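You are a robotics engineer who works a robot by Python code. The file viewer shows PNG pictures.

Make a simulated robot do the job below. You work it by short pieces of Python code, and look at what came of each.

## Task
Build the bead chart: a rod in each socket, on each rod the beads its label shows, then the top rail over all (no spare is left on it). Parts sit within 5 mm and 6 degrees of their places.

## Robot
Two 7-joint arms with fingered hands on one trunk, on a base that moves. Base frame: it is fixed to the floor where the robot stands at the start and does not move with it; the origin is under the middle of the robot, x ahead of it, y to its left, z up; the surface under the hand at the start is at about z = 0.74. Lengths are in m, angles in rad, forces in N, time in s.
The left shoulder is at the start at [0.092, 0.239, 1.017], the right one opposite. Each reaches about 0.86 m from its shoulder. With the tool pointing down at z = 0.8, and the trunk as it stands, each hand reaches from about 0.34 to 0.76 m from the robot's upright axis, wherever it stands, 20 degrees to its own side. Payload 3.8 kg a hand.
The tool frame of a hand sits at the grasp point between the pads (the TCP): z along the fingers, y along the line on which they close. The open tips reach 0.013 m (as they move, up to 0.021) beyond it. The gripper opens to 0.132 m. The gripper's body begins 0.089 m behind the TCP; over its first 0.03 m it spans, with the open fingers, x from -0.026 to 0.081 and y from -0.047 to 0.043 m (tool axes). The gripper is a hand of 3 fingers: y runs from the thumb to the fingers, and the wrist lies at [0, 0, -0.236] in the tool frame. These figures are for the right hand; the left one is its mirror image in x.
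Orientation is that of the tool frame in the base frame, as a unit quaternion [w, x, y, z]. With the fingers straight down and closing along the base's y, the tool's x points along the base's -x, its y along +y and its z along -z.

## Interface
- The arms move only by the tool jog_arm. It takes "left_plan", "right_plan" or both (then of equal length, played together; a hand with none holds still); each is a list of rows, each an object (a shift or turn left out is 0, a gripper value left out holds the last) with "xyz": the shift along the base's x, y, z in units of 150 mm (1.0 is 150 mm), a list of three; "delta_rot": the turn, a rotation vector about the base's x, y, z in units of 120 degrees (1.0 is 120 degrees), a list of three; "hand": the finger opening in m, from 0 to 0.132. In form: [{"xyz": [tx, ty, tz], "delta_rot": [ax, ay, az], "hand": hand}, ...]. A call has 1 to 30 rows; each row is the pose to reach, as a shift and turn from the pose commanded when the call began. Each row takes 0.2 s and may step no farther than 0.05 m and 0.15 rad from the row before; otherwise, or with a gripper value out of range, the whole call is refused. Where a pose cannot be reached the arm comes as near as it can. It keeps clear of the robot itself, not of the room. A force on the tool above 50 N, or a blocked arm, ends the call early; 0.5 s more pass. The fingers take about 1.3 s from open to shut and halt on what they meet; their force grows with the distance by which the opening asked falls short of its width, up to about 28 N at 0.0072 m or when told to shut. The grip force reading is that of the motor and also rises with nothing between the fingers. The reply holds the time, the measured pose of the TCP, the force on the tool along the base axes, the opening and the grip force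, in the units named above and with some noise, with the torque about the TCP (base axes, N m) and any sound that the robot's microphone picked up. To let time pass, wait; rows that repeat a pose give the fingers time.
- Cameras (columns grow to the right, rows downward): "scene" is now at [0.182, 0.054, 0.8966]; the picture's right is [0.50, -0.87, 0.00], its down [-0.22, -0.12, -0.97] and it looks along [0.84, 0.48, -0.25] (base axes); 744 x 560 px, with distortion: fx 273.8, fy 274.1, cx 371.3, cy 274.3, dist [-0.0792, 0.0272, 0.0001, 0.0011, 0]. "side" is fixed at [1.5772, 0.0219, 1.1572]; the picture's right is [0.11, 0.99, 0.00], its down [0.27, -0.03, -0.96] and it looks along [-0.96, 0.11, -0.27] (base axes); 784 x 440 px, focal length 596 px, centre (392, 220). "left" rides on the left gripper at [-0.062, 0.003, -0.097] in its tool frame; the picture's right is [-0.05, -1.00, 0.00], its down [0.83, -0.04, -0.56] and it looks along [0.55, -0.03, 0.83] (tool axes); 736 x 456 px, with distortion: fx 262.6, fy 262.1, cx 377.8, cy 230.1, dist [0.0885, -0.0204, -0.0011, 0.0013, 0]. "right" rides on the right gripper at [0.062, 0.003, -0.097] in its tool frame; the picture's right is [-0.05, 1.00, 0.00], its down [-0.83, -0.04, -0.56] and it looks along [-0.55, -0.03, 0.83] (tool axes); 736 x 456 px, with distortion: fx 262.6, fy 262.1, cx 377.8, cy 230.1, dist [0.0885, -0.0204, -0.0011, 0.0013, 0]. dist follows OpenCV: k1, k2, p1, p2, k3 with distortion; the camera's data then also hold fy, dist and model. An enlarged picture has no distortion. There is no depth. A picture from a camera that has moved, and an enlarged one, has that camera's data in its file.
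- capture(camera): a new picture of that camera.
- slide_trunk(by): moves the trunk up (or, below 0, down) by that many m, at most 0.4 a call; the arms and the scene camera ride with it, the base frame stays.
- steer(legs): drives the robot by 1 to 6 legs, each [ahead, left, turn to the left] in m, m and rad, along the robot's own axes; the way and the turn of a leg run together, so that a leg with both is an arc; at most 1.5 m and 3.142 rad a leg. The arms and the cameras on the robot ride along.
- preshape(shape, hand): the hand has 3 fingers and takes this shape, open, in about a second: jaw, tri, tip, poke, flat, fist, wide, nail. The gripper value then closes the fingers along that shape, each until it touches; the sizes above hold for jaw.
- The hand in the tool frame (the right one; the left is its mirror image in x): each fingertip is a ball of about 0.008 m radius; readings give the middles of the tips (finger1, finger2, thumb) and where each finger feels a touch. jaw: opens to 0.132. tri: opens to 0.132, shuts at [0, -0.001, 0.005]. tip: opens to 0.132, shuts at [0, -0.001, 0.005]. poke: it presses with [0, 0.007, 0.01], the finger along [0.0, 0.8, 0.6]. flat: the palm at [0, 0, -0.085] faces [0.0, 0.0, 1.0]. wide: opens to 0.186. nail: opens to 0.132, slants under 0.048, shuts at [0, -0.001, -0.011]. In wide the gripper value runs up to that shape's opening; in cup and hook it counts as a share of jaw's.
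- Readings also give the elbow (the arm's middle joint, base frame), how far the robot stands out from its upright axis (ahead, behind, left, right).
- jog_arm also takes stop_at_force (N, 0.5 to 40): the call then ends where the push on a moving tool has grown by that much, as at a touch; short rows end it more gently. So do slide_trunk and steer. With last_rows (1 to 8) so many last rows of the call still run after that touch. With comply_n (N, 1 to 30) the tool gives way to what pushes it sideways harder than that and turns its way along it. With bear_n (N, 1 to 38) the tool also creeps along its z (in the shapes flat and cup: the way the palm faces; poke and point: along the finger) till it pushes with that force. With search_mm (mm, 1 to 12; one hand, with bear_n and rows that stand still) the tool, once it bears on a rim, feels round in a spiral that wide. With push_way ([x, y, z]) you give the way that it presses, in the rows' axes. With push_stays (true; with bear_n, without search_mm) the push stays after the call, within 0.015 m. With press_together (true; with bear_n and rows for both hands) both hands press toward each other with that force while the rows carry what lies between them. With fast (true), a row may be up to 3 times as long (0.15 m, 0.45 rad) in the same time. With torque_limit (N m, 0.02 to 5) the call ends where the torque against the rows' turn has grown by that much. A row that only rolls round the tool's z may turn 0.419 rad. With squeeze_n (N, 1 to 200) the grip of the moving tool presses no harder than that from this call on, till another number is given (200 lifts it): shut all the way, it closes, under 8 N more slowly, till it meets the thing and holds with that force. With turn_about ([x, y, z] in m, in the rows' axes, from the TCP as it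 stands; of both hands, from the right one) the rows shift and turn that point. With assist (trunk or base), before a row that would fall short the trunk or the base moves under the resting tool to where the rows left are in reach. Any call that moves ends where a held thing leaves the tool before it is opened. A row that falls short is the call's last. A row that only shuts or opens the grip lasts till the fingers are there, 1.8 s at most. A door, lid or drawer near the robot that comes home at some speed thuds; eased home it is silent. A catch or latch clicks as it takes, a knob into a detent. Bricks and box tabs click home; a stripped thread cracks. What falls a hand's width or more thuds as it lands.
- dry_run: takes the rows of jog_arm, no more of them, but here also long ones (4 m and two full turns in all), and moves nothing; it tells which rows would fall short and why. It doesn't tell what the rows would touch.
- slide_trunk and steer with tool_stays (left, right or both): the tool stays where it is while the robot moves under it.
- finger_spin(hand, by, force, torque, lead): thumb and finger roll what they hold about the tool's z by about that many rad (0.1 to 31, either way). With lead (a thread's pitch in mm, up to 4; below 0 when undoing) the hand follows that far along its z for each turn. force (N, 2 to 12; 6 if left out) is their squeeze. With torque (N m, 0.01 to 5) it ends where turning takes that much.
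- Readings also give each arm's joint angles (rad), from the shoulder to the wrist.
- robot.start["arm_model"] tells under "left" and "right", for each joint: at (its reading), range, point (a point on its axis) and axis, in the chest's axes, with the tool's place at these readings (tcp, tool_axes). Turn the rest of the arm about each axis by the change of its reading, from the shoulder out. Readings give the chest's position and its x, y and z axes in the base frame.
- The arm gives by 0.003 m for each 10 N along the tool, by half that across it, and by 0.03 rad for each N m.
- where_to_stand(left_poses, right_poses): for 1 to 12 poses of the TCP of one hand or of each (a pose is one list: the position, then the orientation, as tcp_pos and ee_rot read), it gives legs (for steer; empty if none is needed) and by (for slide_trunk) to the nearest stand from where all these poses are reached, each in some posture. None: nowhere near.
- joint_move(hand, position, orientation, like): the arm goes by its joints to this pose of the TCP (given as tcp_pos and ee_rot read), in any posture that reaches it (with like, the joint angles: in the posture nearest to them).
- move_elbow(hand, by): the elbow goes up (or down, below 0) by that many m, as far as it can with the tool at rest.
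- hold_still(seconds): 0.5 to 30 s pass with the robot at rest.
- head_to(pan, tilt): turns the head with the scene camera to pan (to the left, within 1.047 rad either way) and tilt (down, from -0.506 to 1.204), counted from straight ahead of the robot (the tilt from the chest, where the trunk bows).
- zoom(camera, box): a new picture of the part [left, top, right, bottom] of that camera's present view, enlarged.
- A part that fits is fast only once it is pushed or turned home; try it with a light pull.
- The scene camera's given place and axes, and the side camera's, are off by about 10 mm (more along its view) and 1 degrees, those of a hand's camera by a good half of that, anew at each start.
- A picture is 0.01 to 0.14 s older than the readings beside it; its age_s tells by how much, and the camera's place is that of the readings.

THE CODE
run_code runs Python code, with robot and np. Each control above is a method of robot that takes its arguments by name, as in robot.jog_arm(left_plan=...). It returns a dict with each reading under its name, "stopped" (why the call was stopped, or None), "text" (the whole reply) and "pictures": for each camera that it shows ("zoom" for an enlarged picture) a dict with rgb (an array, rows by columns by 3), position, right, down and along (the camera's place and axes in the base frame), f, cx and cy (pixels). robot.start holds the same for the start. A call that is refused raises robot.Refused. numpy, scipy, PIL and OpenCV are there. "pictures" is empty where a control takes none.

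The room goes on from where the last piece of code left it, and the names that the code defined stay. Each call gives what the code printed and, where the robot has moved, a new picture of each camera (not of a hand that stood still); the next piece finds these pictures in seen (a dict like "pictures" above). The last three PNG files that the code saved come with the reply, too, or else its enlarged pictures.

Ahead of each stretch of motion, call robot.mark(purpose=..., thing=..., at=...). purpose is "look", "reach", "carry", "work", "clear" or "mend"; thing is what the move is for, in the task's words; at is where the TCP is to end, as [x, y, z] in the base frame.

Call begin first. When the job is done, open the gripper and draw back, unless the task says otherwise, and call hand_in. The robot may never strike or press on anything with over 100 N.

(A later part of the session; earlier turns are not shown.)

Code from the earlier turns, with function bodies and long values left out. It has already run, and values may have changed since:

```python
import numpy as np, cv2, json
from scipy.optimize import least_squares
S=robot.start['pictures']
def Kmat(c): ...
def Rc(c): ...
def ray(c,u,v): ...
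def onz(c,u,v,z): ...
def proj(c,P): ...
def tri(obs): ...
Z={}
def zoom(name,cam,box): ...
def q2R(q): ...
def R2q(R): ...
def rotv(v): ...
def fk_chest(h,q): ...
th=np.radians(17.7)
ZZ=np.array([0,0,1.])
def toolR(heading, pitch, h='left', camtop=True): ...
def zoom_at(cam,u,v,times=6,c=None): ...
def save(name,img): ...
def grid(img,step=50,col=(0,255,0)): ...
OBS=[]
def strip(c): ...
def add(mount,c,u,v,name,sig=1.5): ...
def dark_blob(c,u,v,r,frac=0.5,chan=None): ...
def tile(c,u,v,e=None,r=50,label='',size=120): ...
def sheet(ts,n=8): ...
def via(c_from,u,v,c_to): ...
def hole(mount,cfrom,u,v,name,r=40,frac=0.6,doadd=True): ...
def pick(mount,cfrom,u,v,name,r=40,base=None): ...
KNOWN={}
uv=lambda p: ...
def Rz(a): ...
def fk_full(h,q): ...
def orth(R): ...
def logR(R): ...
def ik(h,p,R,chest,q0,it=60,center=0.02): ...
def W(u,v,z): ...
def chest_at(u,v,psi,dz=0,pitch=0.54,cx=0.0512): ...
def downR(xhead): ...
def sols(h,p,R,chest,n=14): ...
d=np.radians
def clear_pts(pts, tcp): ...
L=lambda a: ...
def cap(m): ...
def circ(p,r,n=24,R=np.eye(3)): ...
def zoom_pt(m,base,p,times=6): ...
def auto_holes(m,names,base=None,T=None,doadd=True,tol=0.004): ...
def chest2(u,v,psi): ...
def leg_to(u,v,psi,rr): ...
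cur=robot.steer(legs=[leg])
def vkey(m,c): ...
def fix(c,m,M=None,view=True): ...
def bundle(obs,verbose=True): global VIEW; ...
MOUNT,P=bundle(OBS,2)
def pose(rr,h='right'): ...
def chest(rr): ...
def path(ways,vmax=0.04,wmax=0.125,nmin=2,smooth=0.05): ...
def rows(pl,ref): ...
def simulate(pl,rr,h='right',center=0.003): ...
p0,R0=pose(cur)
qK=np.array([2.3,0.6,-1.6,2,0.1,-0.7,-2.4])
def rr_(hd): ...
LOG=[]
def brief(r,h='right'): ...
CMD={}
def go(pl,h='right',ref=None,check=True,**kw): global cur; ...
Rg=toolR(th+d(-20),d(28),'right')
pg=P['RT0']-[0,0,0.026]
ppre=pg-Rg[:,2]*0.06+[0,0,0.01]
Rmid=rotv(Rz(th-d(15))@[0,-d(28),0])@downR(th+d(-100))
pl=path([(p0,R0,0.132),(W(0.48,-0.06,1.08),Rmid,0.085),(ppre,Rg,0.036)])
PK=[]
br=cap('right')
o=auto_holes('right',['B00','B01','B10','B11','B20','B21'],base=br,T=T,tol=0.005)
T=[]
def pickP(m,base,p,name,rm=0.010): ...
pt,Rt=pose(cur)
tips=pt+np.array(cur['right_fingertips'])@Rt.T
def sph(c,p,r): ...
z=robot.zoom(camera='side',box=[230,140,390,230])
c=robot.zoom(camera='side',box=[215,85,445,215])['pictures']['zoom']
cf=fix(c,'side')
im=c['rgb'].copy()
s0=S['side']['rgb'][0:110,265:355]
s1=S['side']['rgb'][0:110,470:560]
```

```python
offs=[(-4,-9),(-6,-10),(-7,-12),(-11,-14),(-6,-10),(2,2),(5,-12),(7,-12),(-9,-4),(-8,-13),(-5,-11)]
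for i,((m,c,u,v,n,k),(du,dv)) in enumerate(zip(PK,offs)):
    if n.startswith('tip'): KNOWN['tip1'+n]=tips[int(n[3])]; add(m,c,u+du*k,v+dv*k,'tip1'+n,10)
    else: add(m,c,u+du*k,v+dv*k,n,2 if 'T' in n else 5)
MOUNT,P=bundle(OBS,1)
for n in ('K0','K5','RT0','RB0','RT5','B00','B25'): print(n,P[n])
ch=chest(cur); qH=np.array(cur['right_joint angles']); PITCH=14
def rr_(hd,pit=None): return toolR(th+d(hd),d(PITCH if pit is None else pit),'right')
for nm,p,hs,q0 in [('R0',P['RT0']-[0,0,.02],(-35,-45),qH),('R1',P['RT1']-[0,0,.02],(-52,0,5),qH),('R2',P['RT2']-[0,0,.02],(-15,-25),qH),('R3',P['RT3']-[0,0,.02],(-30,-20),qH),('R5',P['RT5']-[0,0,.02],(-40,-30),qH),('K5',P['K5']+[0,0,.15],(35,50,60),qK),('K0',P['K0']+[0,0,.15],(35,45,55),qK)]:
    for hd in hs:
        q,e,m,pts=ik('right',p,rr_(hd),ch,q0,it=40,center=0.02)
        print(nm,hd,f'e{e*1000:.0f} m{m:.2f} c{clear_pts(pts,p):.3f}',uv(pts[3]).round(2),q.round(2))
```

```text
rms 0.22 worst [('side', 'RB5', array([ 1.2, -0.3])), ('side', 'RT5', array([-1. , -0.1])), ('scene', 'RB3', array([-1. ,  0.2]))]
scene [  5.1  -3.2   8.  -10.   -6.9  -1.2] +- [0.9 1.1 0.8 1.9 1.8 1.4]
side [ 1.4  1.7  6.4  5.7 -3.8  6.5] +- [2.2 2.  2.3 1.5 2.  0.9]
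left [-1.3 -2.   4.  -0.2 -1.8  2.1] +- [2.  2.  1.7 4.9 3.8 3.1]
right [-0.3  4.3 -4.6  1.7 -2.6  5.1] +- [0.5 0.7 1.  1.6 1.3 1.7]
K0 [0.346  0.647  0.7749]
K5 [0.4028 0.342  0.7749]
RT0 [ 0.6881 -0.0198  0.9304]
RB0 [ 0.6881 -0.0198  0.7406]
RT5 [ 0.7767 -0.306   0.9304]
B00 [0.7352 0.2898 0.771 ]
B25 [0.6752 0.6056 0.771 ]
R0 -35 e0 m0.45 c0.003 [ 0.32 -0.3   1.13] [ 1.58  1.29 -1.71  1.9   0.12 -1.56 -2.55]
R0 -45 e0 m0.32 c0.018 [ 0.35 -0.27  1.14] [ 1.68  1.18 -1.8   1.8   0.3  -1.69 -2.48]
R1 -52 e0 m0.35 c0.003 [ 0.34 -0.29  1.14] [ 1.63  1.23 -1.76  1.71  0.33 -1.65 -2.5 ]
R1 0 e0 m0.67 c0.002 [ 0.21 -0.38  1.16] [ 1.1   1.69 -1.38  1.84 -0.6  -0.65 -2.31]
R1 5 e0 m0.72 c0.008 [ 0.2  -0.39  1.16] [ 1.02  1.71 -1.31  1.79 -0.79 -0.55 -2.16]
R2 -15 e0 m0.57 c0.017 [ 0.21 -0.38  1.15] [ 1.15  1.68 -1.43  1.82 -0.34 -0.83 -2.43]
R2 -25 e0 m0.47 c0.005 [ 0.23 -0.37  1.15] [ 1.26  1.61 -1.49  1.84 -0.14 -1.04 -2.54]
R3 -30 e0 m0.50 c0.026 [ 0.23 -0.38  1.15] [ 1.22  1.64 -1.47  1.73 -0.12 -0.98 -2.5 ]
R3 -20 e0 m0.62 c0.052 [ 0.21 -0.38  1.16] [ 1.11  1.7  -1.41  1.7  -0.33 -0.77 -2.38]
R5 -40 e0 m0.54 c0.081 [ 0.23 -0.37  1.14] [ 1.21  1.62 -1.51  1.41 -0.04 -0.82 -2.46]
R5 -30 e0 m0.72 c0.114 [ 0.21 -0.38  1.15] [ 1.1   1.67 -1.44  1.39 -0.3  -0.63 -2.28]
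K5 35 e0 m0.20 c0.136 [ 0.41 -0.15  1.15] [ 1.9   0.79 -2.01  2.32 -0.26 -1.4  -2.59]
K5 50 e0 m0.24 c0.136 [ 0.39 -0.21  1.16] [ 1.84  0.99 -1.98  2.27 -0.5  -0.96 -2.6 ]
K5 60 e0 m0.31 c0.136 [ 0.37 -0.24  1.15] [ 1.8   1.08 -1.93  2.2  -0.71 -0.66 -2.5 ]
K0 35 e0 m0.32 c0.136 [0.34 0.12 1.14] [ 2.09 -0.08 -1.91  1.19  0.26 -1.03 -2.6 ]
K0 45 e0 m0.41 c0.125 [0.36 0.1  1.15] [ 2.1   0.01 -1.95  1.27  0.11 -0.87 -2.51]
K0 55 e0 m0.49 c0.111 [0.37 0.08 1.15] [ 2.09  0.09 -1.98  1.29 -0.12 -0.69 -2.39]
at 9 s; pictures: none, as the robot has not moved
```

```python
GP=np.array([0,-0.0005,0.004])
def rod_grasp(i,hd):
    R=rr_(hd); return P[f'RT{i}']-[0,0,0.022]-R@GP,R
pg,Rg=rod_grasp(0,-38)
pc,Rcm=CMD['right']
pl=path([(pc,Rcm,0.036),(pg-Rg[:,2]*0.028+[0,0,0.006],rr_(-33,18),0.033),(pg,Rg,0.03)],vmax=0.018,wmax=0.09)
print(len(pl))
go(pl)
print('err',pose(cur)[0]-pg,logR(pose(cur)[1]@Rg.T))
c=robot.zoom(camera='right',box=[260,100,500,300])['pictures']['zoom']; cf=fix(c,'right'); im=c['rgb'].copy()
pt,Rt=pose(cur); tips=pt+np.array(cur['right_fingertips'])@Rt.T
for t_ in tips: cv2.polylines(im,[np.int32(sph(cf,t_,0.008)*16)],True,(0,255,0),1,cv2.LINE_AA,4)
cv2.polylines(im,[np.int32(proj(cf,circ(P['RT0'],0.003))*16)],True,(0,255,255),1,cv2.LINE_AA,4)
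save('a',im); save('b',robot.zoom(camera='side',box=[230,150,390,240])['pictures']['zoom']['rgb'])
```

```text
7
t 11.5 stop None | p [ 0.685  -0.0178  0.9094] uv [ 0.647 -0.225  0.909] F [-0.2, -0.2, 0.1] T [0.03, 0.0, -0.03] w 0.029 gf 0.0 | q [ 1.55  1.26 -1.66  1.88  0.15 -1.61 -2.56] el [ 0.33 -0.3   1.13]
err [0.0007 0.0011 0.    ] [0.0042 0.0054 0.0073]
at 12 s; pictures: scene, right, side, a.png, b.png
```

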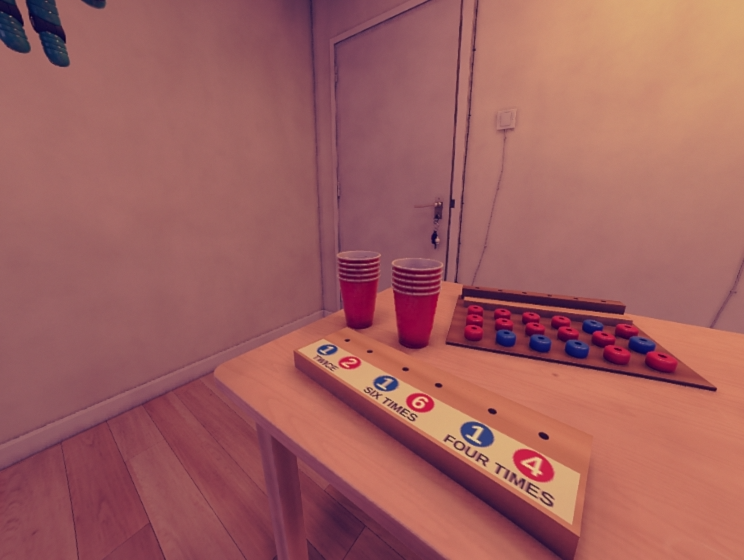

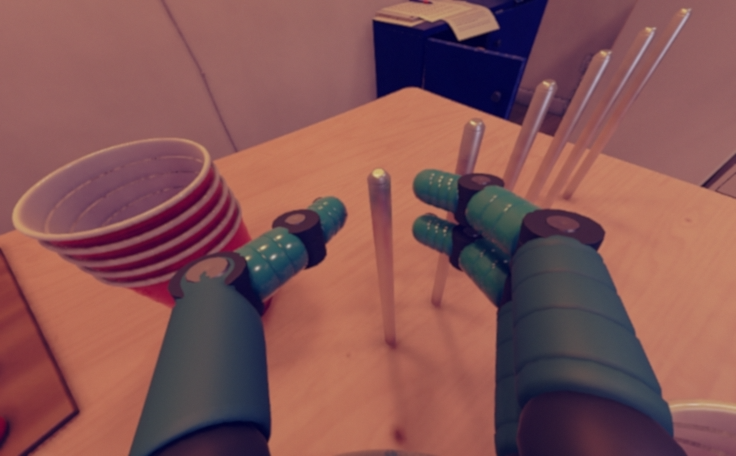

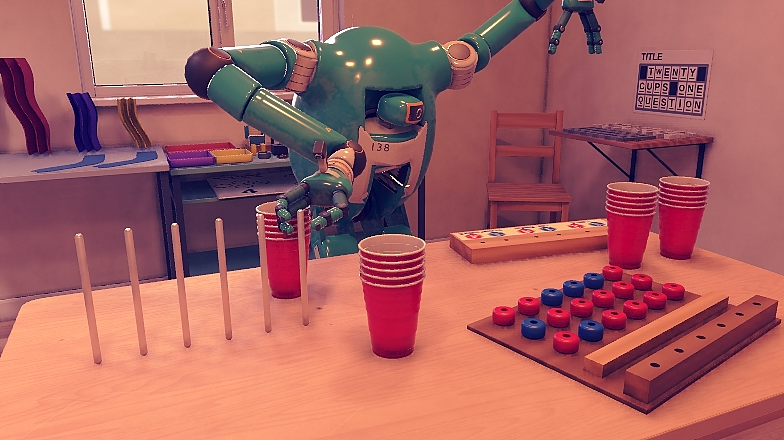

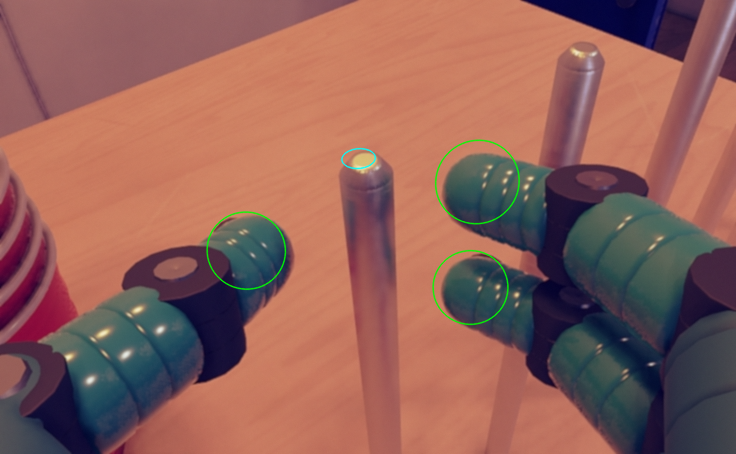

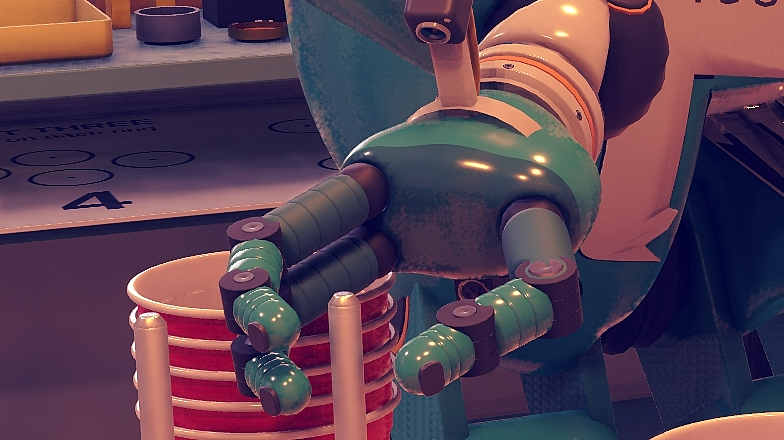

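```python
def grip(w,h='right',n=1,**kw):
    global cur
    cur=robot.jog_arm(**{h+'_plan':[{'hand':float(w)}]*n},**kw); LOG.append({k_:v for k_,v in cur.items() if k_!='pictures'}); brief(cur,h)
    print('   tips',cur[h+'_fingertips'],[l for l in cur['text'].split('\n') if 'touch' in l or 'sound' in l or 'heard' in l])
    return cur
grip(0.0)
print(cur['text'])
def handview(box=[260,100,500,300]):
    c=robot.zoom(camera='right',box=box)['pictures']['zoom']; return c
save('a',handview([230,130,540,400])['rgb']); save('b',robot.zoom(camera='side',box=[200,180,460,340])['pictures']['zoom']['rgb'])
```

```text
t 13.0 stop None | p [ 0.6849 -0.0178  0.9092] uv [ 0.647 -0.225  0.909] F [0.1, 0.0, 0.1] T [-0.02, -0.01, 0.01] w 0.0059 gf 27.9 | q [ 1.55  1.26 -1.66  1.89  0.15 -1.61 -2.56] el [ 0.33 -0.3   1.13]
   tips [[0.0121, 0.0098, 0.0053], [-0.0117, 0.0095, 0.0058], [0.0005, -0.0098, 0.003]] ['right_touch: [[0.0103, 0.0053, 0.0024], [-0.0099, 0.0052, 0.0058], [0.0002, -0.0041, 0.0031]]']
t: 13.0
left_tcp_pos: [0.067, 0.6547, 1.1677]
left_ee_rot: [0.0, -0.203, 0.979, -0.001]
left_wrist_force: [-0.6, -1.0, 0.6]
left_mean force: [0.2, -0.01, 0.18]
left_wrist_torque: [0.03, 0.03, -0.01]
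left_grip_width: 0.1319
left_grip_force: 0.1
left_shape: jaw
left_fingertips: [[-0.0119, 0.0736, 0.0049], [0.0127, 0.0738, 0.0047], [0.0001, -0.0749, 0.0041]]
left_joint angles: [1.176, 2.189, -0.346, 1.874, -0.899, 1.887, -1.164]
left_elbow: [-0.212, 0.6325, 1.2934]
right_tcp_pos: [0.6849, -0.0178, 0.9092]
right_ee_rot: [0.105, 0.778, -0.137, 0.604]
right_wrist_force: [0.1, 0.0, 0.1]
right_mean force: [-0.01, 0.09, -0.11]
right_wrist_torque: [-0.02, -0.01, 0.01]
right_grip_width: 0.0059
right_grip_force: 27.9
right_shape: jaw
right_fingertips: [[0.0121, 0.0098, 0.0053], [-0.0117, 0.0095, 0.0058], [0.0005, -0.0098, 0.003]]
right_touch: [[0.0103, 0.0053, 0.0024], [-0.0099, 0.0052, 0.0058], [0.0002, -0.0041, 0.0031]]
right_joint angles: [1.548, 1.262, -1.665, 1.887, 0.147, -1.611, -2.564]
right_elbow: [0.4035, -0.1841, 1.1263]
right joints allow a turn about the tool's z of: [6.283, -0.873]
trunk travel left (down, up): [-0.424, 0.058]
robot x, y, heading: [-0.0496, 0.1411, 0.408]
stands out: [0.631, 0.28, 0.593, 0.553]
chest position: [-0.0251, 0.1477, 1.1288]
chest axes: [[0.864, 0.3721, -0.3392], [-0.3955, 0.9185, 0.0], [0.3115, 0.1341, 0.9407]]
head pan, tilt: [0.524, 0.253]
at 13 s; pictures: scene, right, side, a.png, b.png
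```

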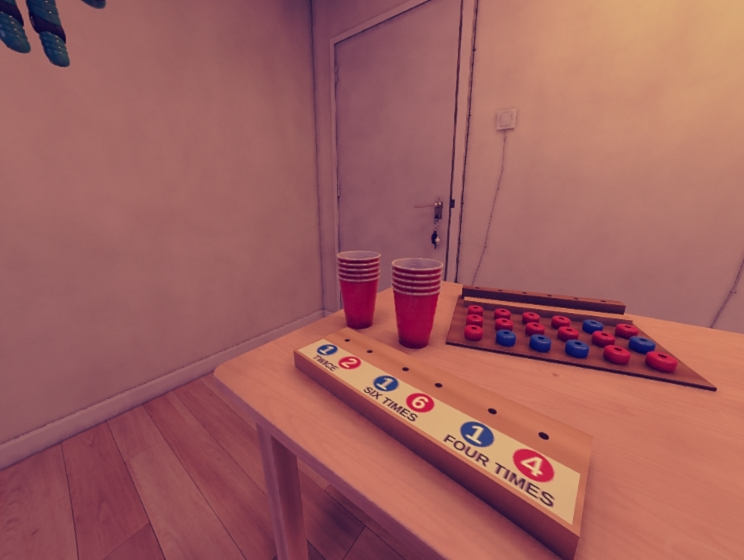

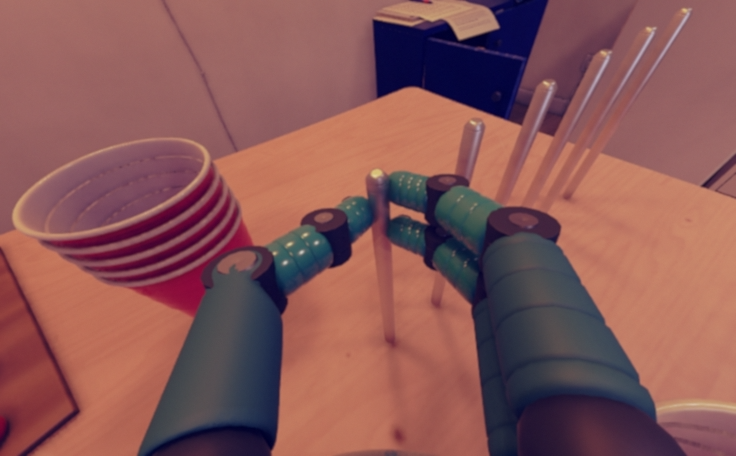

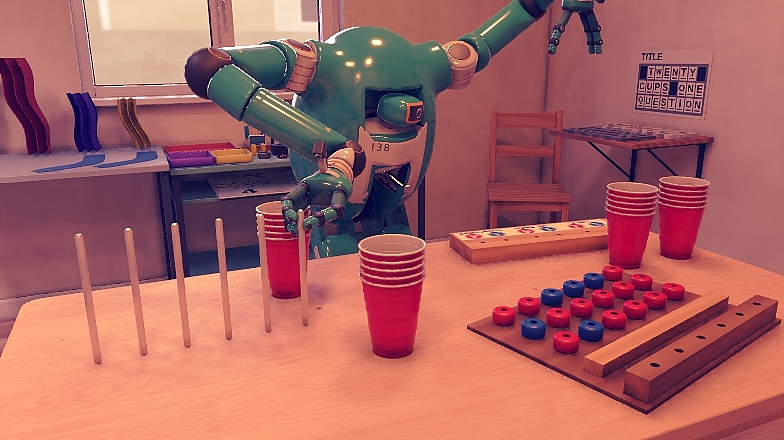

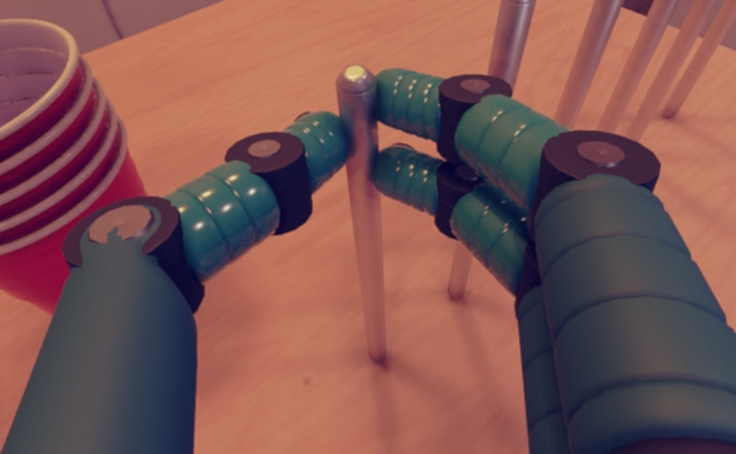

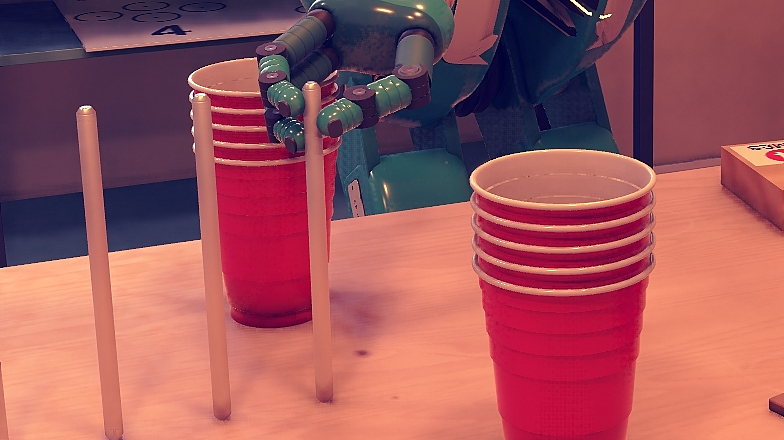

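```python
def hold_pose(tipw,hd,gp=None):
    R=rr_(hd); return tipw+[0,0,0.168]-R@GP,R
def carry_rod(k,hd0,hd1,gap=0.012):
    pc,Rcm=CMD['right']; pe,Re=hold_pose(P[f'K{k}']+[0,0,gap],hd1)
    a=uv(pc); b=uv(pe); ways=[(pc,Rcm,None),(pc+[0,0,0.03],Rcm,None)]
    if a[1]<-0.26: ways.append((W(0.648,-0.22,0.972),rr_(0.5*(hd0-10)),None))
    ways+=[(W(0.635,-0.02,0.98),rr_(2),None)]
    if b[1]>0.3: ways.append((W(b[0]+0.03,b[1]-0.13,0.982),rr_(hd1-10),None))
    ways+=[(pe+[0,0,0.018],Re,None),(pe,Re,None)]
    return path(ways,vmax=0.042,wmax=0.12),pe,Re
pl,pe,Re=carry_rod(0,-38,45); print(len(pl)); simulate(pl,cur)
robot.mark(purpose='carry',thing='rod',at=L(pe-[0,0,0.035]))
go(pl)
print('err',pose(cur)[0]-pe,logR(pose(cur)[1]@Re.T),cur.get('right_touch'))
def show_tip(k):
    ims=[]
    for m in ('right','scene'):
        b=cap(m); c,u,v=zoom_pt(m,b,P[f'K{k}']+[0,0,0.008]); Z[m]=c; cf=fix(c,m); im=c['rgb'].copy()
        cv2.polylines(im,[np.int32(proj(cf,circ(P[f'K{k}'],0.0055))*16)],True,(0,255,0),1,cv2.LINE_AA,4)
        save('t_'+m,im)
show_tip(0)
```

```text
23
0 [ 0.65 -0.23  0.92] [ 1.57  1.28 -1.66  1.9   0.16 -1.62 -2.58] e0 m0.38 c0.01 [ 0.33 -0.3   1.13]
3 [ 0.64 -0.16  0.97] [ 1.67  1.35 -1.67  2.09  0.12 -1.53 -2.68] e0 m0.32 c0.07 [ 0.32 -0.31  1.16]
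6 [ 0.64 -0.06  0.98] [ 1.72  1.32 -1.69  2.19  0.01 -1.35 -2.74] e0 m0.26 c0.11 [ 0.33 -0.3   1.17]
9 [0.62 0.06 0.98] [ 1.79  1.14 -1.71  2.18 -0.01 -1.3  -2.77] e0 m0.23 c0.17 [ 0.36 -0.25  1.16]
12 [0.6  0.18 0.98] [ 1.88  0.89 -1.73  2.1   0.03 -1.3  -2.77] e0 m0.24 c0.19 [ 0.4  -0.17  1.16]
15 [0.57 0.29 0.98] [ 1.98  0.62 -1.75  1.94  0.09 -1.25 -2.74] e0 m0.26 c0.19 [ 0.41 -0.08  1.17]
18 [0.55 0.41 0.98] [ 2.07  0.35 -1.77  1.68  0.14 -1.1  -2.71] e0 m0.29 c0.17 [0.4  0.01 1.18]
21 [0.52 0.51 0.97] [ 2.1   0.1  -1.81  1.36  0.15 -0.89 -2.68] e0 m0.32 c0.14 [0.37 0.08 1.16]
22 [0.52 0.51 0.96] [ 2.09  0.08 -1.83  1.34  0.13 -0.89 -2.65] e0 m0.35 c0.14 [0.37 0.08 1.16]
t 18.8 stop None | p [0.3445 0.644  0.955 ] uv [0.524 0.509 0.955] F [-0.6, 0.4, 0.1] T [-0.03, 0.01, 0.03] w 0.006 gf 28.4 | q [ 2.13  0.09 -1.86  1.35  0.15 -0.87 -2.62] el [0.37 0.09 1.17]
err [-0.0001  0.0006 -0.0009] [-0.0055  0.0033  0.0033] [[0.0109, 0.0058, 0.0028], [-0.0106, 0.0054, 0.0058], [-0.0003, -0.0037, 0.0034]]
at 19 s; pictures: scene, right, side, t_right.png, t_scene.png
```

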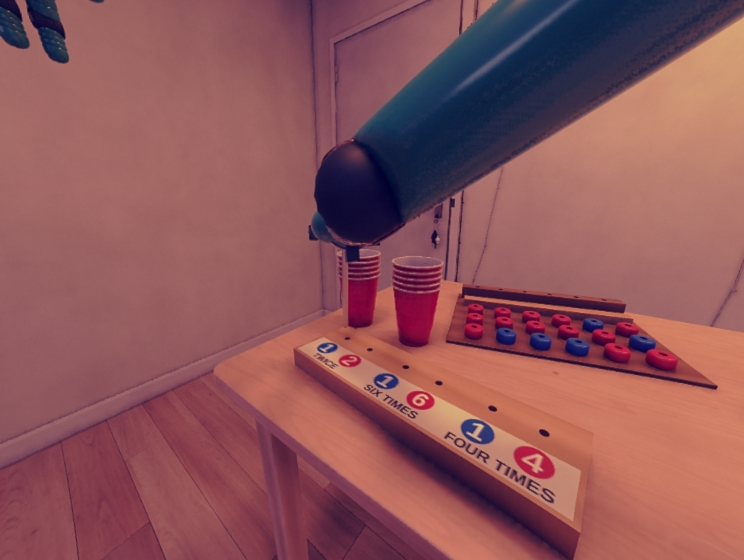

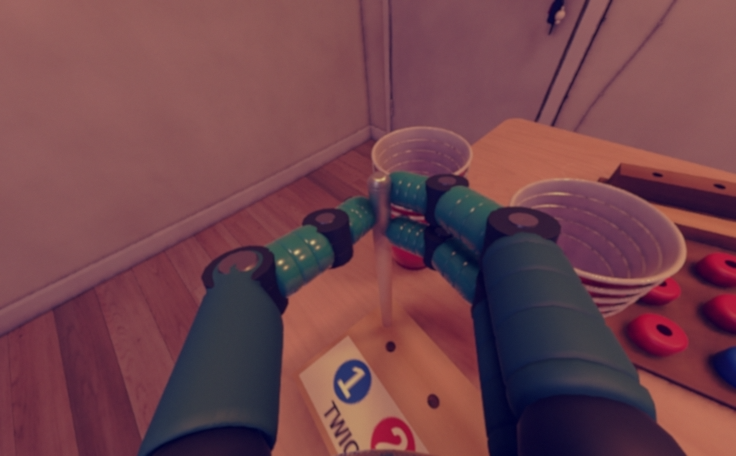

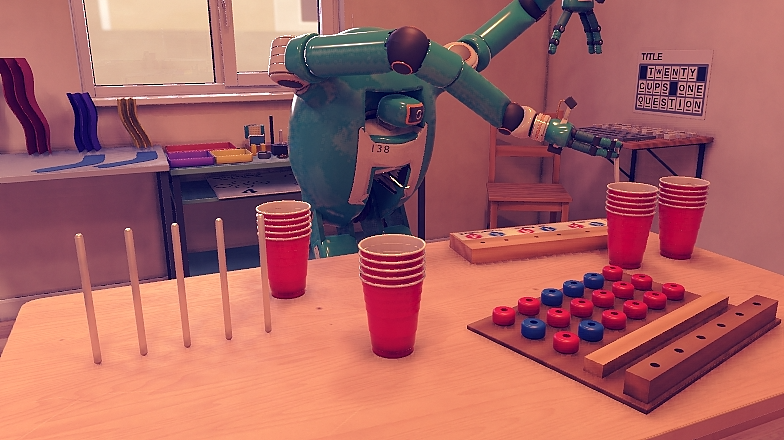

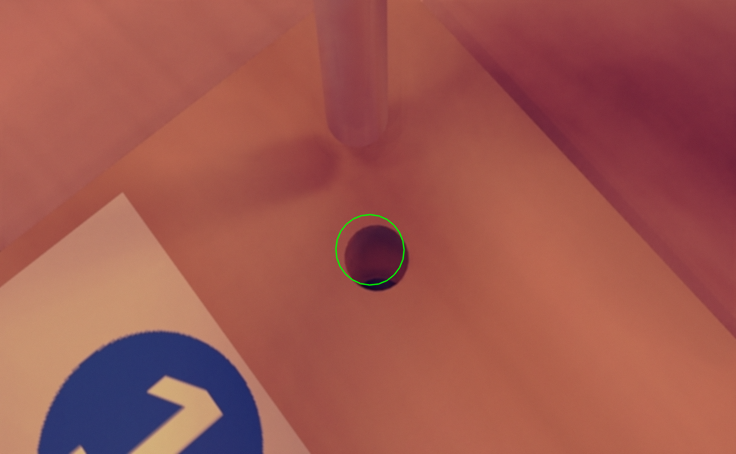

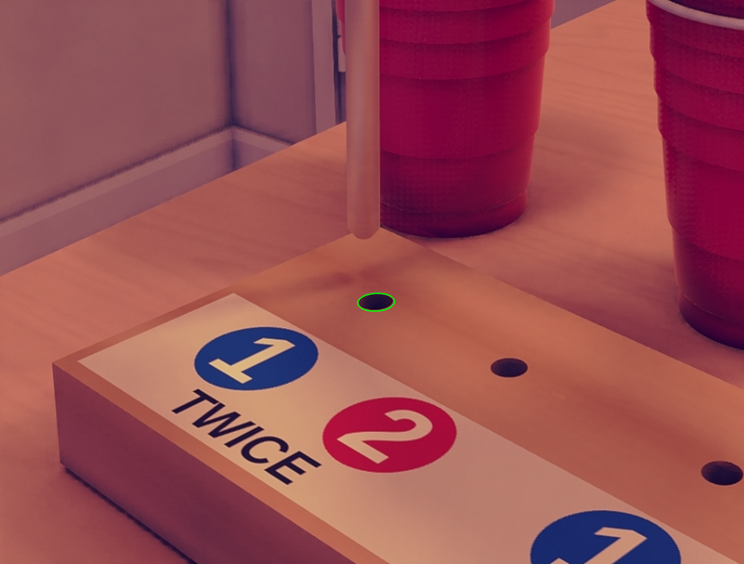

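```python
from scipy.ndimage import map_coordinates,gaussian_filter
from scipy.optimize import minimize
def pproj(c,X):
    q=(np.atleast_2d(X)-c['position'])@Rc(c); return np.c_[c['f']*q[:,0]/q[:,2]+c['cx'],c.get('fy',c['f'])*q[:,1]/q[:,2]+c['cy']]
def anchor(cf,p,u,v):
    o,dv=ray(cf,u,v); w=(p-o)/np.linalg.norm(p-o); Rr=rotv(np.cross(dv,w)); c=dict(cf)
    c['right'],c['down'],c['along']=(Rr@Rc(cf)).T; return c,Rr
def rotcam(cf,Rr):
    c=dict(cf); c['right'],c['down'],c['along']=(Rr@Rc(cf)).T; return c
def frame(a):
    a=a/np.linalg.norm(a); x=np.cross([0,1,0.],a); x/=np.linalg.norm(x); return np.array([x,np.cross(a,x),a]).T
RODPROF=[(0,0.0027),(0.003,0.0049),(0.187,0.0049),(0.19,0.0027)]
def outline(c,b,a,prof,step=3.0):
    Fm=frame(a); pts=np.vstack([circ(b+Fm[:,2]*s,r,40,Fm) for s,r in prof]); uvs=pproj(c,pts).astype(np.float32)
    h=cv2.convexHull(uvs)[:,0].astype(float); h=np.vstack([h,h[:1]]); s=np.r_[0,np.cumsum(np.linalg.norm(np.diff(h,axis=0),axis=1))]
    t=np.arange(0,s[-1],step); x=np.c_[np.interp(t,s,h[:,0]),np.interp(t,s,h[:,1])]
    tg=np.roll(x,-1,0)-np.roll(x,1,0); n=np.c_[tg[:,1],-tg[:,0]]/np.linalg.norm(tg,axis=1)[:,None]
    return x,n
def grads(c,sig):
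    lab=cv2.cvtColor(np.ascontiguousarray(c['rgb']).astype(np.float32)/255,cv2.COLOR_RGB2Lab); lab=cv2.GaussianBlur(lab,(0,0),sig)
    return np.dstack([cv2.Sobel(lab,cv2.CV_32F,1,0)/8*sig,cv2.Sobel(lab,cv2.CV_32F,0,1)/8*sig])
def escore(G,x,n,cap_=3.0):
    ok=(x[:,0]>2)&(x[:,0]<G.shape[1]-3)&(x[:,1]>2)&(x[:,1]<G.shape[0]-3)
    if ok.sum()<3: return np.zeros(0),ok
    x=x[ok];n=n[ok]; xi=np.floor(x).astype(int); f=x-xi
    g=(G[xi[:,1],xi[:,0]]*((1-f[:,0])*(1-f[:,1]))[:,None]+G[xi[:,1],xi[:,0]+1]*(f[:,0]*(1-f[:,1]))[:,None]+G[xi[:,1]+1,xi[:,0]]*((1-f[:,0])*f[:,1])[:,None]+G[xi[:,1]+1,xi[:,0]+1]*(f[:,0]*f[:,1])[:,None])
    e=np.linalg.norm(g[:,:3]*n[:,:1]+g[:,3:]*n[:,1:],axis=1); return np.log1p(e/0.5),ok
def fit2d(c,x,n,w,rng_=40,sig=1.5):
    # best image shift of an outline
    best=np.zeros(2)
    for sg,st_,R_ in ((3.0,3,rng_),(sig,1,4),(sig,0.25,1)):
        G=grads(c,sg); bs=-1;b0=best.copy()
        for du in np.arange(-R_,R_+1e-6,st_):
            for dv in np.arange(-R_,R_+1e-6,st_):
                e,ok=escore(G,x+b0+[du,dv],n)
                if len(e)==0: continue
                s=(e*w[ok]).sum()/w.sum()
                if s>bs: bs=s;best=b0+[du,dv]
    return best,bs
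def end_fit(c,b,a,top=False,rng_=40,length=0.012):
    x,n=outline(c,b,a,RODPROF,2.0); e=b+a*0.19 if top else b; e2=e-a*length if top else e+a*length
    pe_,pe2=pproj(c,[e,e2]); ax=(pe2-pe_)/np.linalg.norm(pe2-pe_); s=(x-pe_)@ax
    k=s<np.linalg.norm(pe2-pe_); x,n=x[k],n[k]; w=np.where(np.abs(n@ax)>0.4,2.0,1.0)
    sh,sc=fit2d(c,x,n,w,rng_); return pe_+sh,sc
def draw(c,b,a,prof=RODPROF,col=(0,255,0),im=None):
    im=c['rgb'].copy() if im is None else im; x,n=outline(c,b,a,prof,5)
    for p_ in x: cv2.circle(im,(int(p_[0]*16),int(p_[1]*16)),10,col,-1,cv2.LINE_AA,4)
    return im
def crop(im,u,v,r,size=300):
    k=size/(2*r); return cv2.warpAffine(im,np.array([[k,0,size/2-k*u],[0,k,size/2-k*v]]),(size,size),flags=cv2.INTER_CUBIC)
def measure_rod(k,b0=None,rng_=40):
    pt,Rt=pose(cur); g=pt+Rt@GP
    if b0 is None: b0=g+Rt@INHAND*0.168
    a=(g-b0)/np.linalg.norm(g-b0); views={}; bs={m:cap(m) for m in('right','scene')}
    for m in('right','scene'):
        c,u,v=zoom_pt(m,bs[m],P[f'K{k}']+[0,0,0.008]); cf=fix(c,m); u,v=pproj(cf,P[f'K{k}'])[0]
        cc=pproj(cf,circ(P[f'K{k}'],0.0052,60)); tg=np.roll(cc,-1,0)-np.roll(cc,1,0); n=np.c_[tg[:,1],-tg[:,0]]/np.linalg.norm(tg,axis=1)[:,None]
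        sh,sc=fit2d(c,cc,n,np.ones(60),21); views[m],Rr=anchor(cf,P[f'K{k}'],u+sh[0],v+sh[1]); print(m,'hole shift',sh,round(sc,2))
        if m=='right':
            c2,_,_=zoom_pt(m,bs[m],b0+a*0.185); views['top']=rotcam(fix(c2,m),Rr)
    b=b0
    for it in range(2):
        ob=[]
        for m in('right','scene'):
            p_,sc=end_fit(views[m],b,a,rng_=rng_ if it==0 else 6); ob.append((views[m],*p_))
        b,er=tri(ob)
        a=(g-b)/np.linalg.norm(g-b) if it==0 else a
        p_,sc=end_fit(views['top'],b,a,top=True,rng_=45 if it==0 else 6,length=0.005); o,dv=ray(views['top'],*p_)
        B_=dv@(o-b); t=-B_-np.sqrt(B_**2-((o-b)@(o-b)-0.19**2)); top=o+dv*t; a=(top-b)/0.19
    ims=[]
    for m in('right','scene','top'):
        c=views[m]; im=draw(c,b,a); ctr=top if m=='top' else (b+P[f'K{k}'])/2
        for p_ in pproj(c,circ(P[f'K{k}'],0.0052,20)): cv2.circle(im,(int(p_[0]*16),int(p_[1]*16)),10,(0,255,255),-1,cv2.LINE_AA,4)
        u,v=pproj(c,ctr)[0]; ims.append(crop(im,u,v,(0.012 if m=='top' else 0.022)*c['f']/((ctr-c['position'])@c['along']),360))
    save('m',np.hstack(ims))
    print('foot-hole mm',((b-P[f'K{k}'])*1000).round(1),'tri err',np.round(er,4),'axis',a,'tilt deg',np.degrees(np.arccos(a[2])).round(2),'axis in tool',Rt.T@a,'pinch in tool',Rt.T@(b+a*((g-b)@a)-pt))
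    return b,a
INHAND=np.array([-np.cos(d(19)),0,np.sin(d(19))])
b,a=measure_rod(0)
```

```text
right hole shift [6.75 8.25] 3.0
scene hole shift [-0.25 -0.5 ] 3.43
foot-hole mm [10.3 11.7 17. ] tri err [0.0026 0.0026] axis [-0.0638 -0.0919  0.9937] tilt deg 6.43 axis in tool [ 0.9351 -0.0153 -0.354 ] pinch in tool [-0.0012  0.0014  0.0007]
at 19 s; pictures: m.png
```

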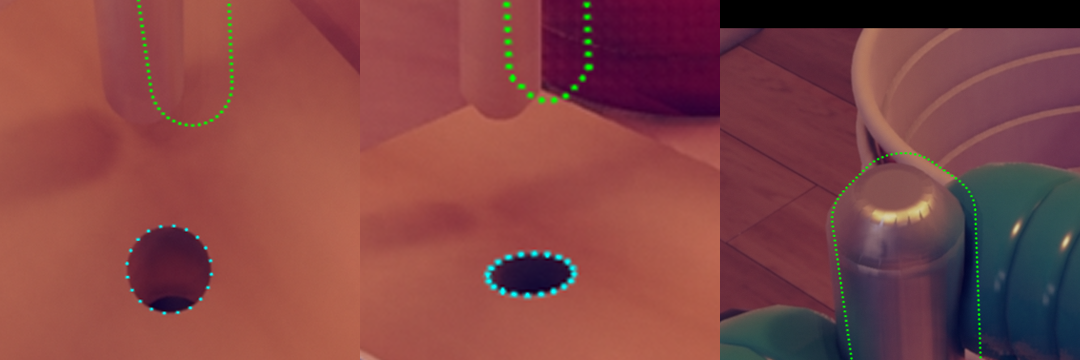

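```python
RODPROF=[(0,0.0026),(0.003,0.0047),(0.187,0.0047),(0.19,0.0026)]
def escore(G,x,n,cap_=3.0):
    ok=(x[:,0]>2)&(x[:,0]<G.shape[1]-3)&(x[:,1]>2)&(x[:,1]<G.shape[0]-3)
    if ok.sum()<3: return np.zeros(0),ok
    x=x[ok];n=n[ok]; xi=np.floor(x).astype(int); f=x-xi
    g=(G[xi[:,1],xi[:,0]]*((1-f[:,0])*(1-f[:,1]))[:,None]+G[xi[:,1],xi[:,0]+1]*(f[:,0]*(1-f[:,1]))[:,None]+G[xi[:,1]+1,xi[:,0]]*((1-f[:,0])*f[:,1])[:,None]+G[xi[:,1]+1,xi[:,0]+1]*(f[:,0]*f[:,1])[:,None])
    gn=np.linalg.norm(g[:,:3]*n[:,:1]+g[:,3:6]*n[:,1:],axis=1); tot=np.linalg.norm(g[:,:6],axis=1)+1e-6
    return (gn/tot)**4*gn/(g[:,6]+0.25),ok
def grads(c,sig):
    lab=cv2.cvtColor(np.ascontiguousarray(c['rgb']).astype(np.float32)/255,cv2.COLOR_RGB2Lab); lab=cv2.GaussianBlur(lab,(0,0),sig)
    G=np.dstack([cv2.Sobel(lab,cv2.CV_32F,1,0)/8*sig,cv2.Sobel(lab,cv2.CV_32F,0,1)/8*sig])
    mag=np.linalg.norm(G,axis=2); k=int(sig*4)|1
    return np.dstack([G,cv2.GaussianBlur(cv2.dilate(mag,np.ones((k+4,k+4),np.uint8)),(0,0),1.0)])
b,a=measure_rod(0)
```

```text
right hole shift [6.75 8.25] 0.86
scene hole shift [-0.5 -0.5] 0.85
foot-hole mm [ 5.6 15.4 14.2] tri err [0. 0.] axis [-0.035  -0.0963  0.9947] tilt deg 5.88 axis in tool [ 0.9384  0.0123 -0.3453] pinch in tool [-0.0004  0.      0.0029]
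at 19 s; pictures: m.png
```

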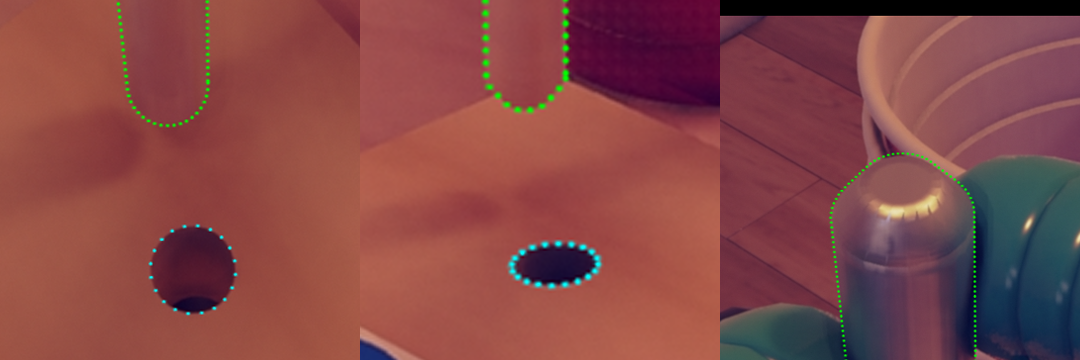

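```python
def align_pose(b,a,target):
    """commanded pose that puts the held axis a upright and the point b at target"""
    pc,Rcm=CMD.get('right') or pose(cur)
    w=np.cross(a,ZZ); s=np.linalg.norm(w); Rr=rotv(w/max(s,1e-9)*np.arcsin(s))
    return target+Rr@(pc-b),Rr@Rcm
pt,Rt=pose(cur); INHAND=-(Rt.T@a)
pn,Rn=align_pose(b,a,P['K0']+[0,0,0.005])
go(path([(*CMD['right'],None),(pn,Rn,None)],vmax=0.012,wmax=0.06))
b,a=measure_rod(0,b0=P['K0']+[0,0,0.005],rng_=30)
```

```text
t 20.0 stop None | p [0.3458 0.6446 0.9484] uv [0.525 0.509 0.948] F [0.2, 0.2, 0.3] T [-0.01, 0.01, 0.0] w 0.006 gf 27.9 | q [ 2.21  0.06 -1.93  1.31  0.32 -0.78 -2.64] el [0.36 0.1  1.19]
right hole shift [8.25 1.75] 0.56
scene hole shift [-0.25 -0.5 ] 0.78
foot-hole mm [-0.1 -1.3 -1. ] tri err [0.0004 0.0004] axis [0.0111 0.0142 0.9998] tilt deg 1.03 axis in tool [ 0.9472  0.0146 -0.3202] pinch in tool [0.0001 0.0001 0.0043]
at 20 s; pictures: scene, right, side, m.png
```

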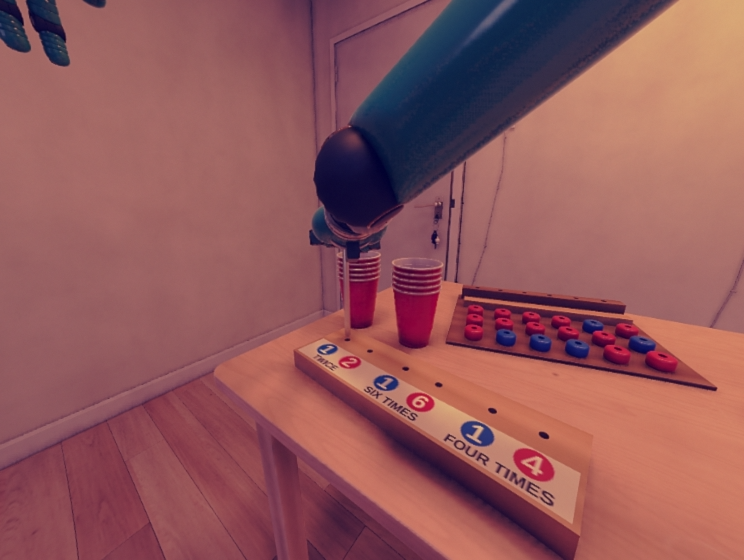

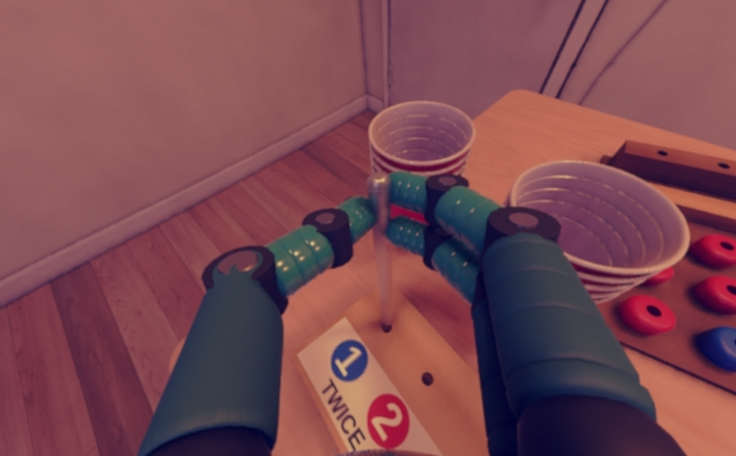

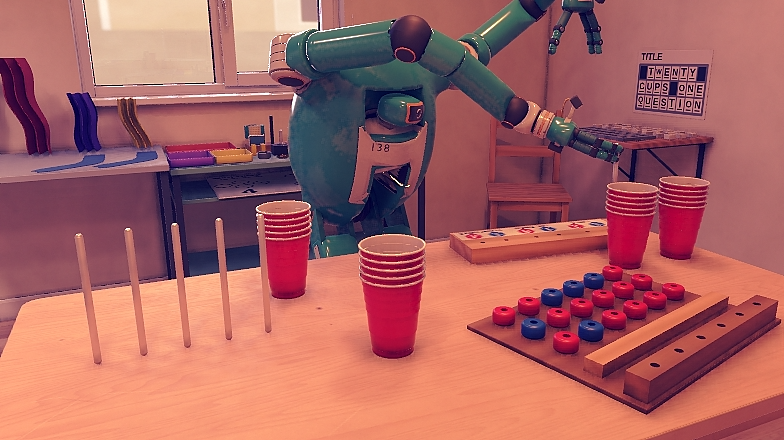

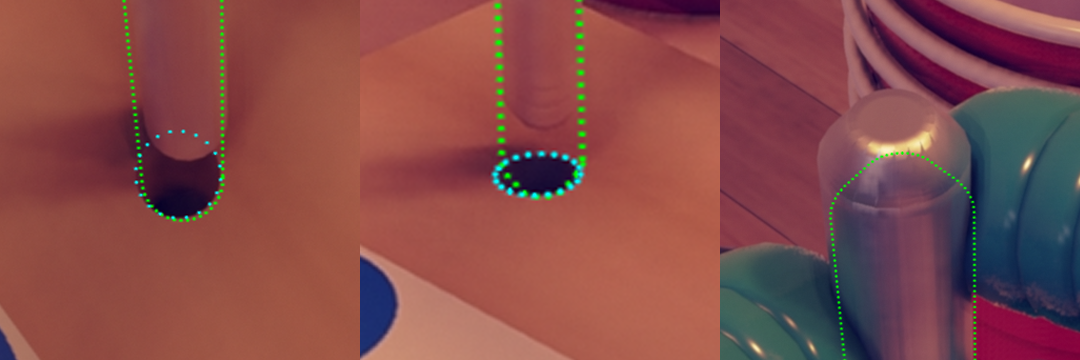

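```python
b,a=measure_rod(0,b0=P['K0']+[0.001,0.002,0.0064],rng_=9)
print(cur.get('right_touch'))
```

```text
right hole shift [8.25 2.  ] 0.56
scene hole shift [-0.25 -0.5 ] 0.78
foot-hole mm [3.5 3.8 1.3] tri err [0. 0.] axis [-0.0042  0.0057  1.    ] tilt deg 0.41 axis in tool [ 0.9426  0.0048 -0.3339] pinch in tool [ 0.0013 -0.0007  0.0078]
[[0.0108, 0.0049, 0.0042], [-0.0107, 0.0047, 0.0058], [0.0005, -0.0038, 0.0039]]
at 20 s; pictures: m.png
```

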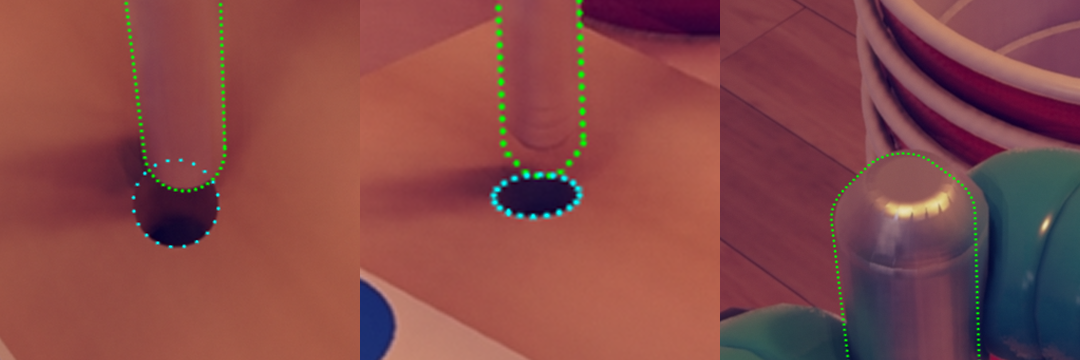

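```python
def fit2d(c,x,n,w,rng_=40,sig=1.5,mask=None):
    best=np.zeros(2)
    for sg,st_,R_ in ((2.2,2,rng_),(sig,1,3),(sig,0.25,1)):
        G=grads(c,sg)
        if mask is not None: G[mask>0,:6]=0
        bs=-1;b0=best.copy()
        for du in np.arange(-R_,R_+1e-6,st_):
            for dv in np.arange(-R_,R_+1e-6,st_):
                e,ok=escore(G,x+b0+[du,dv],n)
                if len(e)==0: continue
                s=(e*w[ok]).sum()/w.sum()
                if s>bs: bs=s;best=b0+[du,dv]
    return best,bs
def end_fit(c,b,a,top=False,rng_=40,length=0.012,mask=None):
    x,n=outline(c,b,a,RODPROF,2.0); e=b+a*0.19 if top else b; e2=e-a*length if top else e+a*length
    pe_,pe2=pproj(c,[e,e2]); ax=(pe2-pe_)/np.linalg.norm(pe2-pe_); s=(x-pe_)@ax
    k=s<np.linalg.norm(pe2-pe_); x,n=x[k],n[k]; w=np.where(np.abs(n@ax)>0.4,2.0,1.0)
    sh,sc=fit2d(c,x,n,w,rng_,mask=mask); return pe_+sh,sc
def ring_fit(c,cf,p,r,rng_=20,R=np.eye(3)):
    cc=pproj(cf,circ(p,r,60,R)); tg=np.roll(cc,-1,0)-np.roll(cc,1,0); n=np.c_[tg[:,1],-tg[:,0]]/np.linalg.norm(tg,axis=1)[:,None]
    return fit2d(c,cc,n,np.ones(60),rng_)
RODH={}
def measure_rod(k,rng_=40,b0=None):
    global INHAND
    pt,Rt=pose(cur); g=pt+Rt@GP; K=P[f'K{k}']
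    if b0 is None: b0=g+Rt@INHAND*0.168
    a=(g-b0)/np.linalg.norm(g-b0); views={}; masks={}; bs={m:cap(m) for m in('right','scene')}
    for m in('right','scene'):
        c,u,v=zoom_pt(m,bs[m],K+[0,0,0.008]); cf=fix(c,m); u,v=pproj(cf,K)[0]
        sh,sc=ring_fit(c,cf,K,0.0052); views[m],Rr=anchor(cf,K,u+sh[0],v+sh[1]); print(m,'hole shift',sh,round(sc,2),end=' | ')
        mk=np.zeros(c['rgb'].shape[:2],np.uint8); cv2.polylines(mk,[np.int32(pproj(views[m],circ(K,0.0052,60))*16)],True,1,11,cv2.LINE_8,4); masks[m]=mk
        if m=='right':
            c2,_,_=zoom_pt(m,bs[m],b0+a*0.185); views['top']=rotcam(fix(c2,m),Rr)
    b=b0
    for it in range(2):
        ob={m:end_fit(views[m],b,a,rng_=rng_ if it==0 else 4,mask=masks[m]) for m in('right','scene')}
        ob['top']=end_fit(views['top'],b,a,top=True,rng_=40 if it==0 else 4,length=0.005)
        def res(x):
            b_=x[:3]; a_=np.r_[x[3:],np.sqrt(1-x[3:]@x[3:])]; pin=Rt.T@(b_+a_*((g-b_)@a_)-pt)
            return np.r_[(pproj(views['right'],b_)[0]-ob['right'][0])/1.5,(pproj(views['scene'],b_)[0]-ob['scene'][0])/1.5,(pproj(views['top'],b_+a_*0.19)[0]-ob['top'][0])/8,(pin[1:]-[0,0.0035])/0.001]
        s=least_squares(res,np.r_[b,a[:2]],loss='soft_l1',x_scale=0.001); b=s.x[:3]; a=np.r_[s.x[3:],np.sqrt(1-s.x[3:]@s.x[3:])]
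    ims=[]
    for m in('right','scene','top'):
        c=views[m]; im=draw(c,b,a); ctr=b+a*0.19 if m=='top' else (b+K)/2
        for p_ in pproj(c,circ(K,0.0052,20)): cv2.circle(im,(int(p_[0]*16),int(p_[1]*16)),10,(0,255,255),-1,cv2.LINE_AA,4)
        u,v=pproj(c,ctr)[0]; ims.append(crop(im,u,v,(0.012 if m=='top' else 0.022)*c['f']/((ctr-c['position'])@c['along']),360))
    save('m',np.hstack(ims))
    at=Rt.T@a; INHAND=-at
    print('\nfoot-hole mm',((b-K)*1000).round(1),'res',s.fun.round(1),'scores',[round(o[1],2) for o in ob.values()],'\naxis',a,'tilt',np.degrees(np.arccos(a[2])).round(2),'in tool pitch',np.degrees(np.arctan2(-at[2],at[0])).round(2),'side',np.degrees(at[1]).round(2),'len below pinch',round((g-b)@a,4))
    return b,a
b,a=measure_rod(0,b0=P['K0']+[0.001,0.002,0.0064],rng_=12)
```

```text
right hole shift [8.25 2.  ] 0.56 | scene hole shift [-0.25 -0.5 ] 0.78 | 
foot-hole mm [2.9 2.7 5.4] res [-0.3  0.1  0.5 -0.3  0.   0.4  0.   0.7] scores [np.float64(0.56), np.float64(0.39), np.float64(0.35)] 
axis [-0.0073 -0.0101  0.9999] tilt 0.72 in tool pitch 20.4 side 0.53 len below pinch 0.1667
at 20 s; pictures: m.png
```

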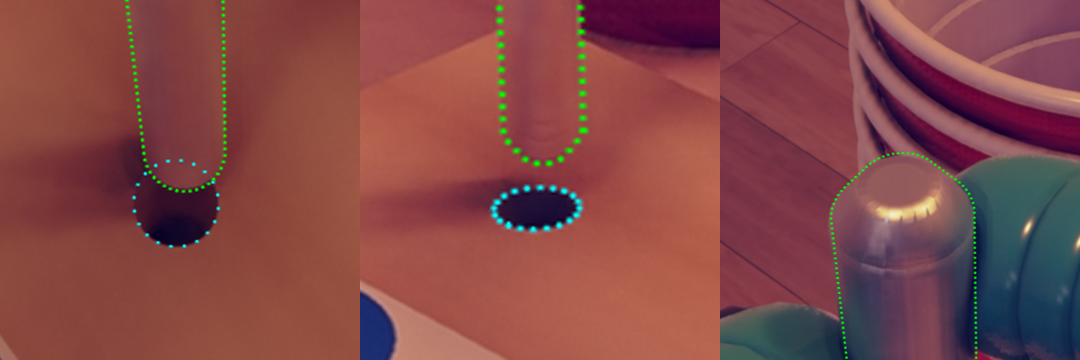

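```python
pc,Rcm=CMD['right']; pn=pc+(P['K0']+[0,0,0.003]-b)
go([((pc+pn)/2,Rcm,None),(pn,Rcm,None)])
b,a=measure_rod(0,rng_=12)
```

```text
t 20.7 stop None | p [0.3436 0.6415 0.9457] uv [0.522 0.507 0.946] F [0.0, 0.1, -0.1] T [-0.01, 0.0, 0.04] w 0.006 gf 28.2 | q [ 2.21  0.06 -1.93  1.33  0.31 -0.8  -2.63] el [0.36 0.09 1.19]
right hole shift [  5.   -10.25] 0.42 | scene hole shift [-0.75 -0.5 ] 0.79 | 
foot-hole mm [-2.4 -5.6 10.1] res [-0.1 -0.2  0.3  0.6  0.2 -0.6 -0.5 -7.8] scores [np.float64(0.43), np.float64(0.31), np.float64(0.43)] 
axis [-0.0173 -0.0267  0.9995] tilt 1.82 in tool pitch 21.51 side 0.45 len below pinch 0.1592
at 21 s; pictures: scene, right, side, m.png
```

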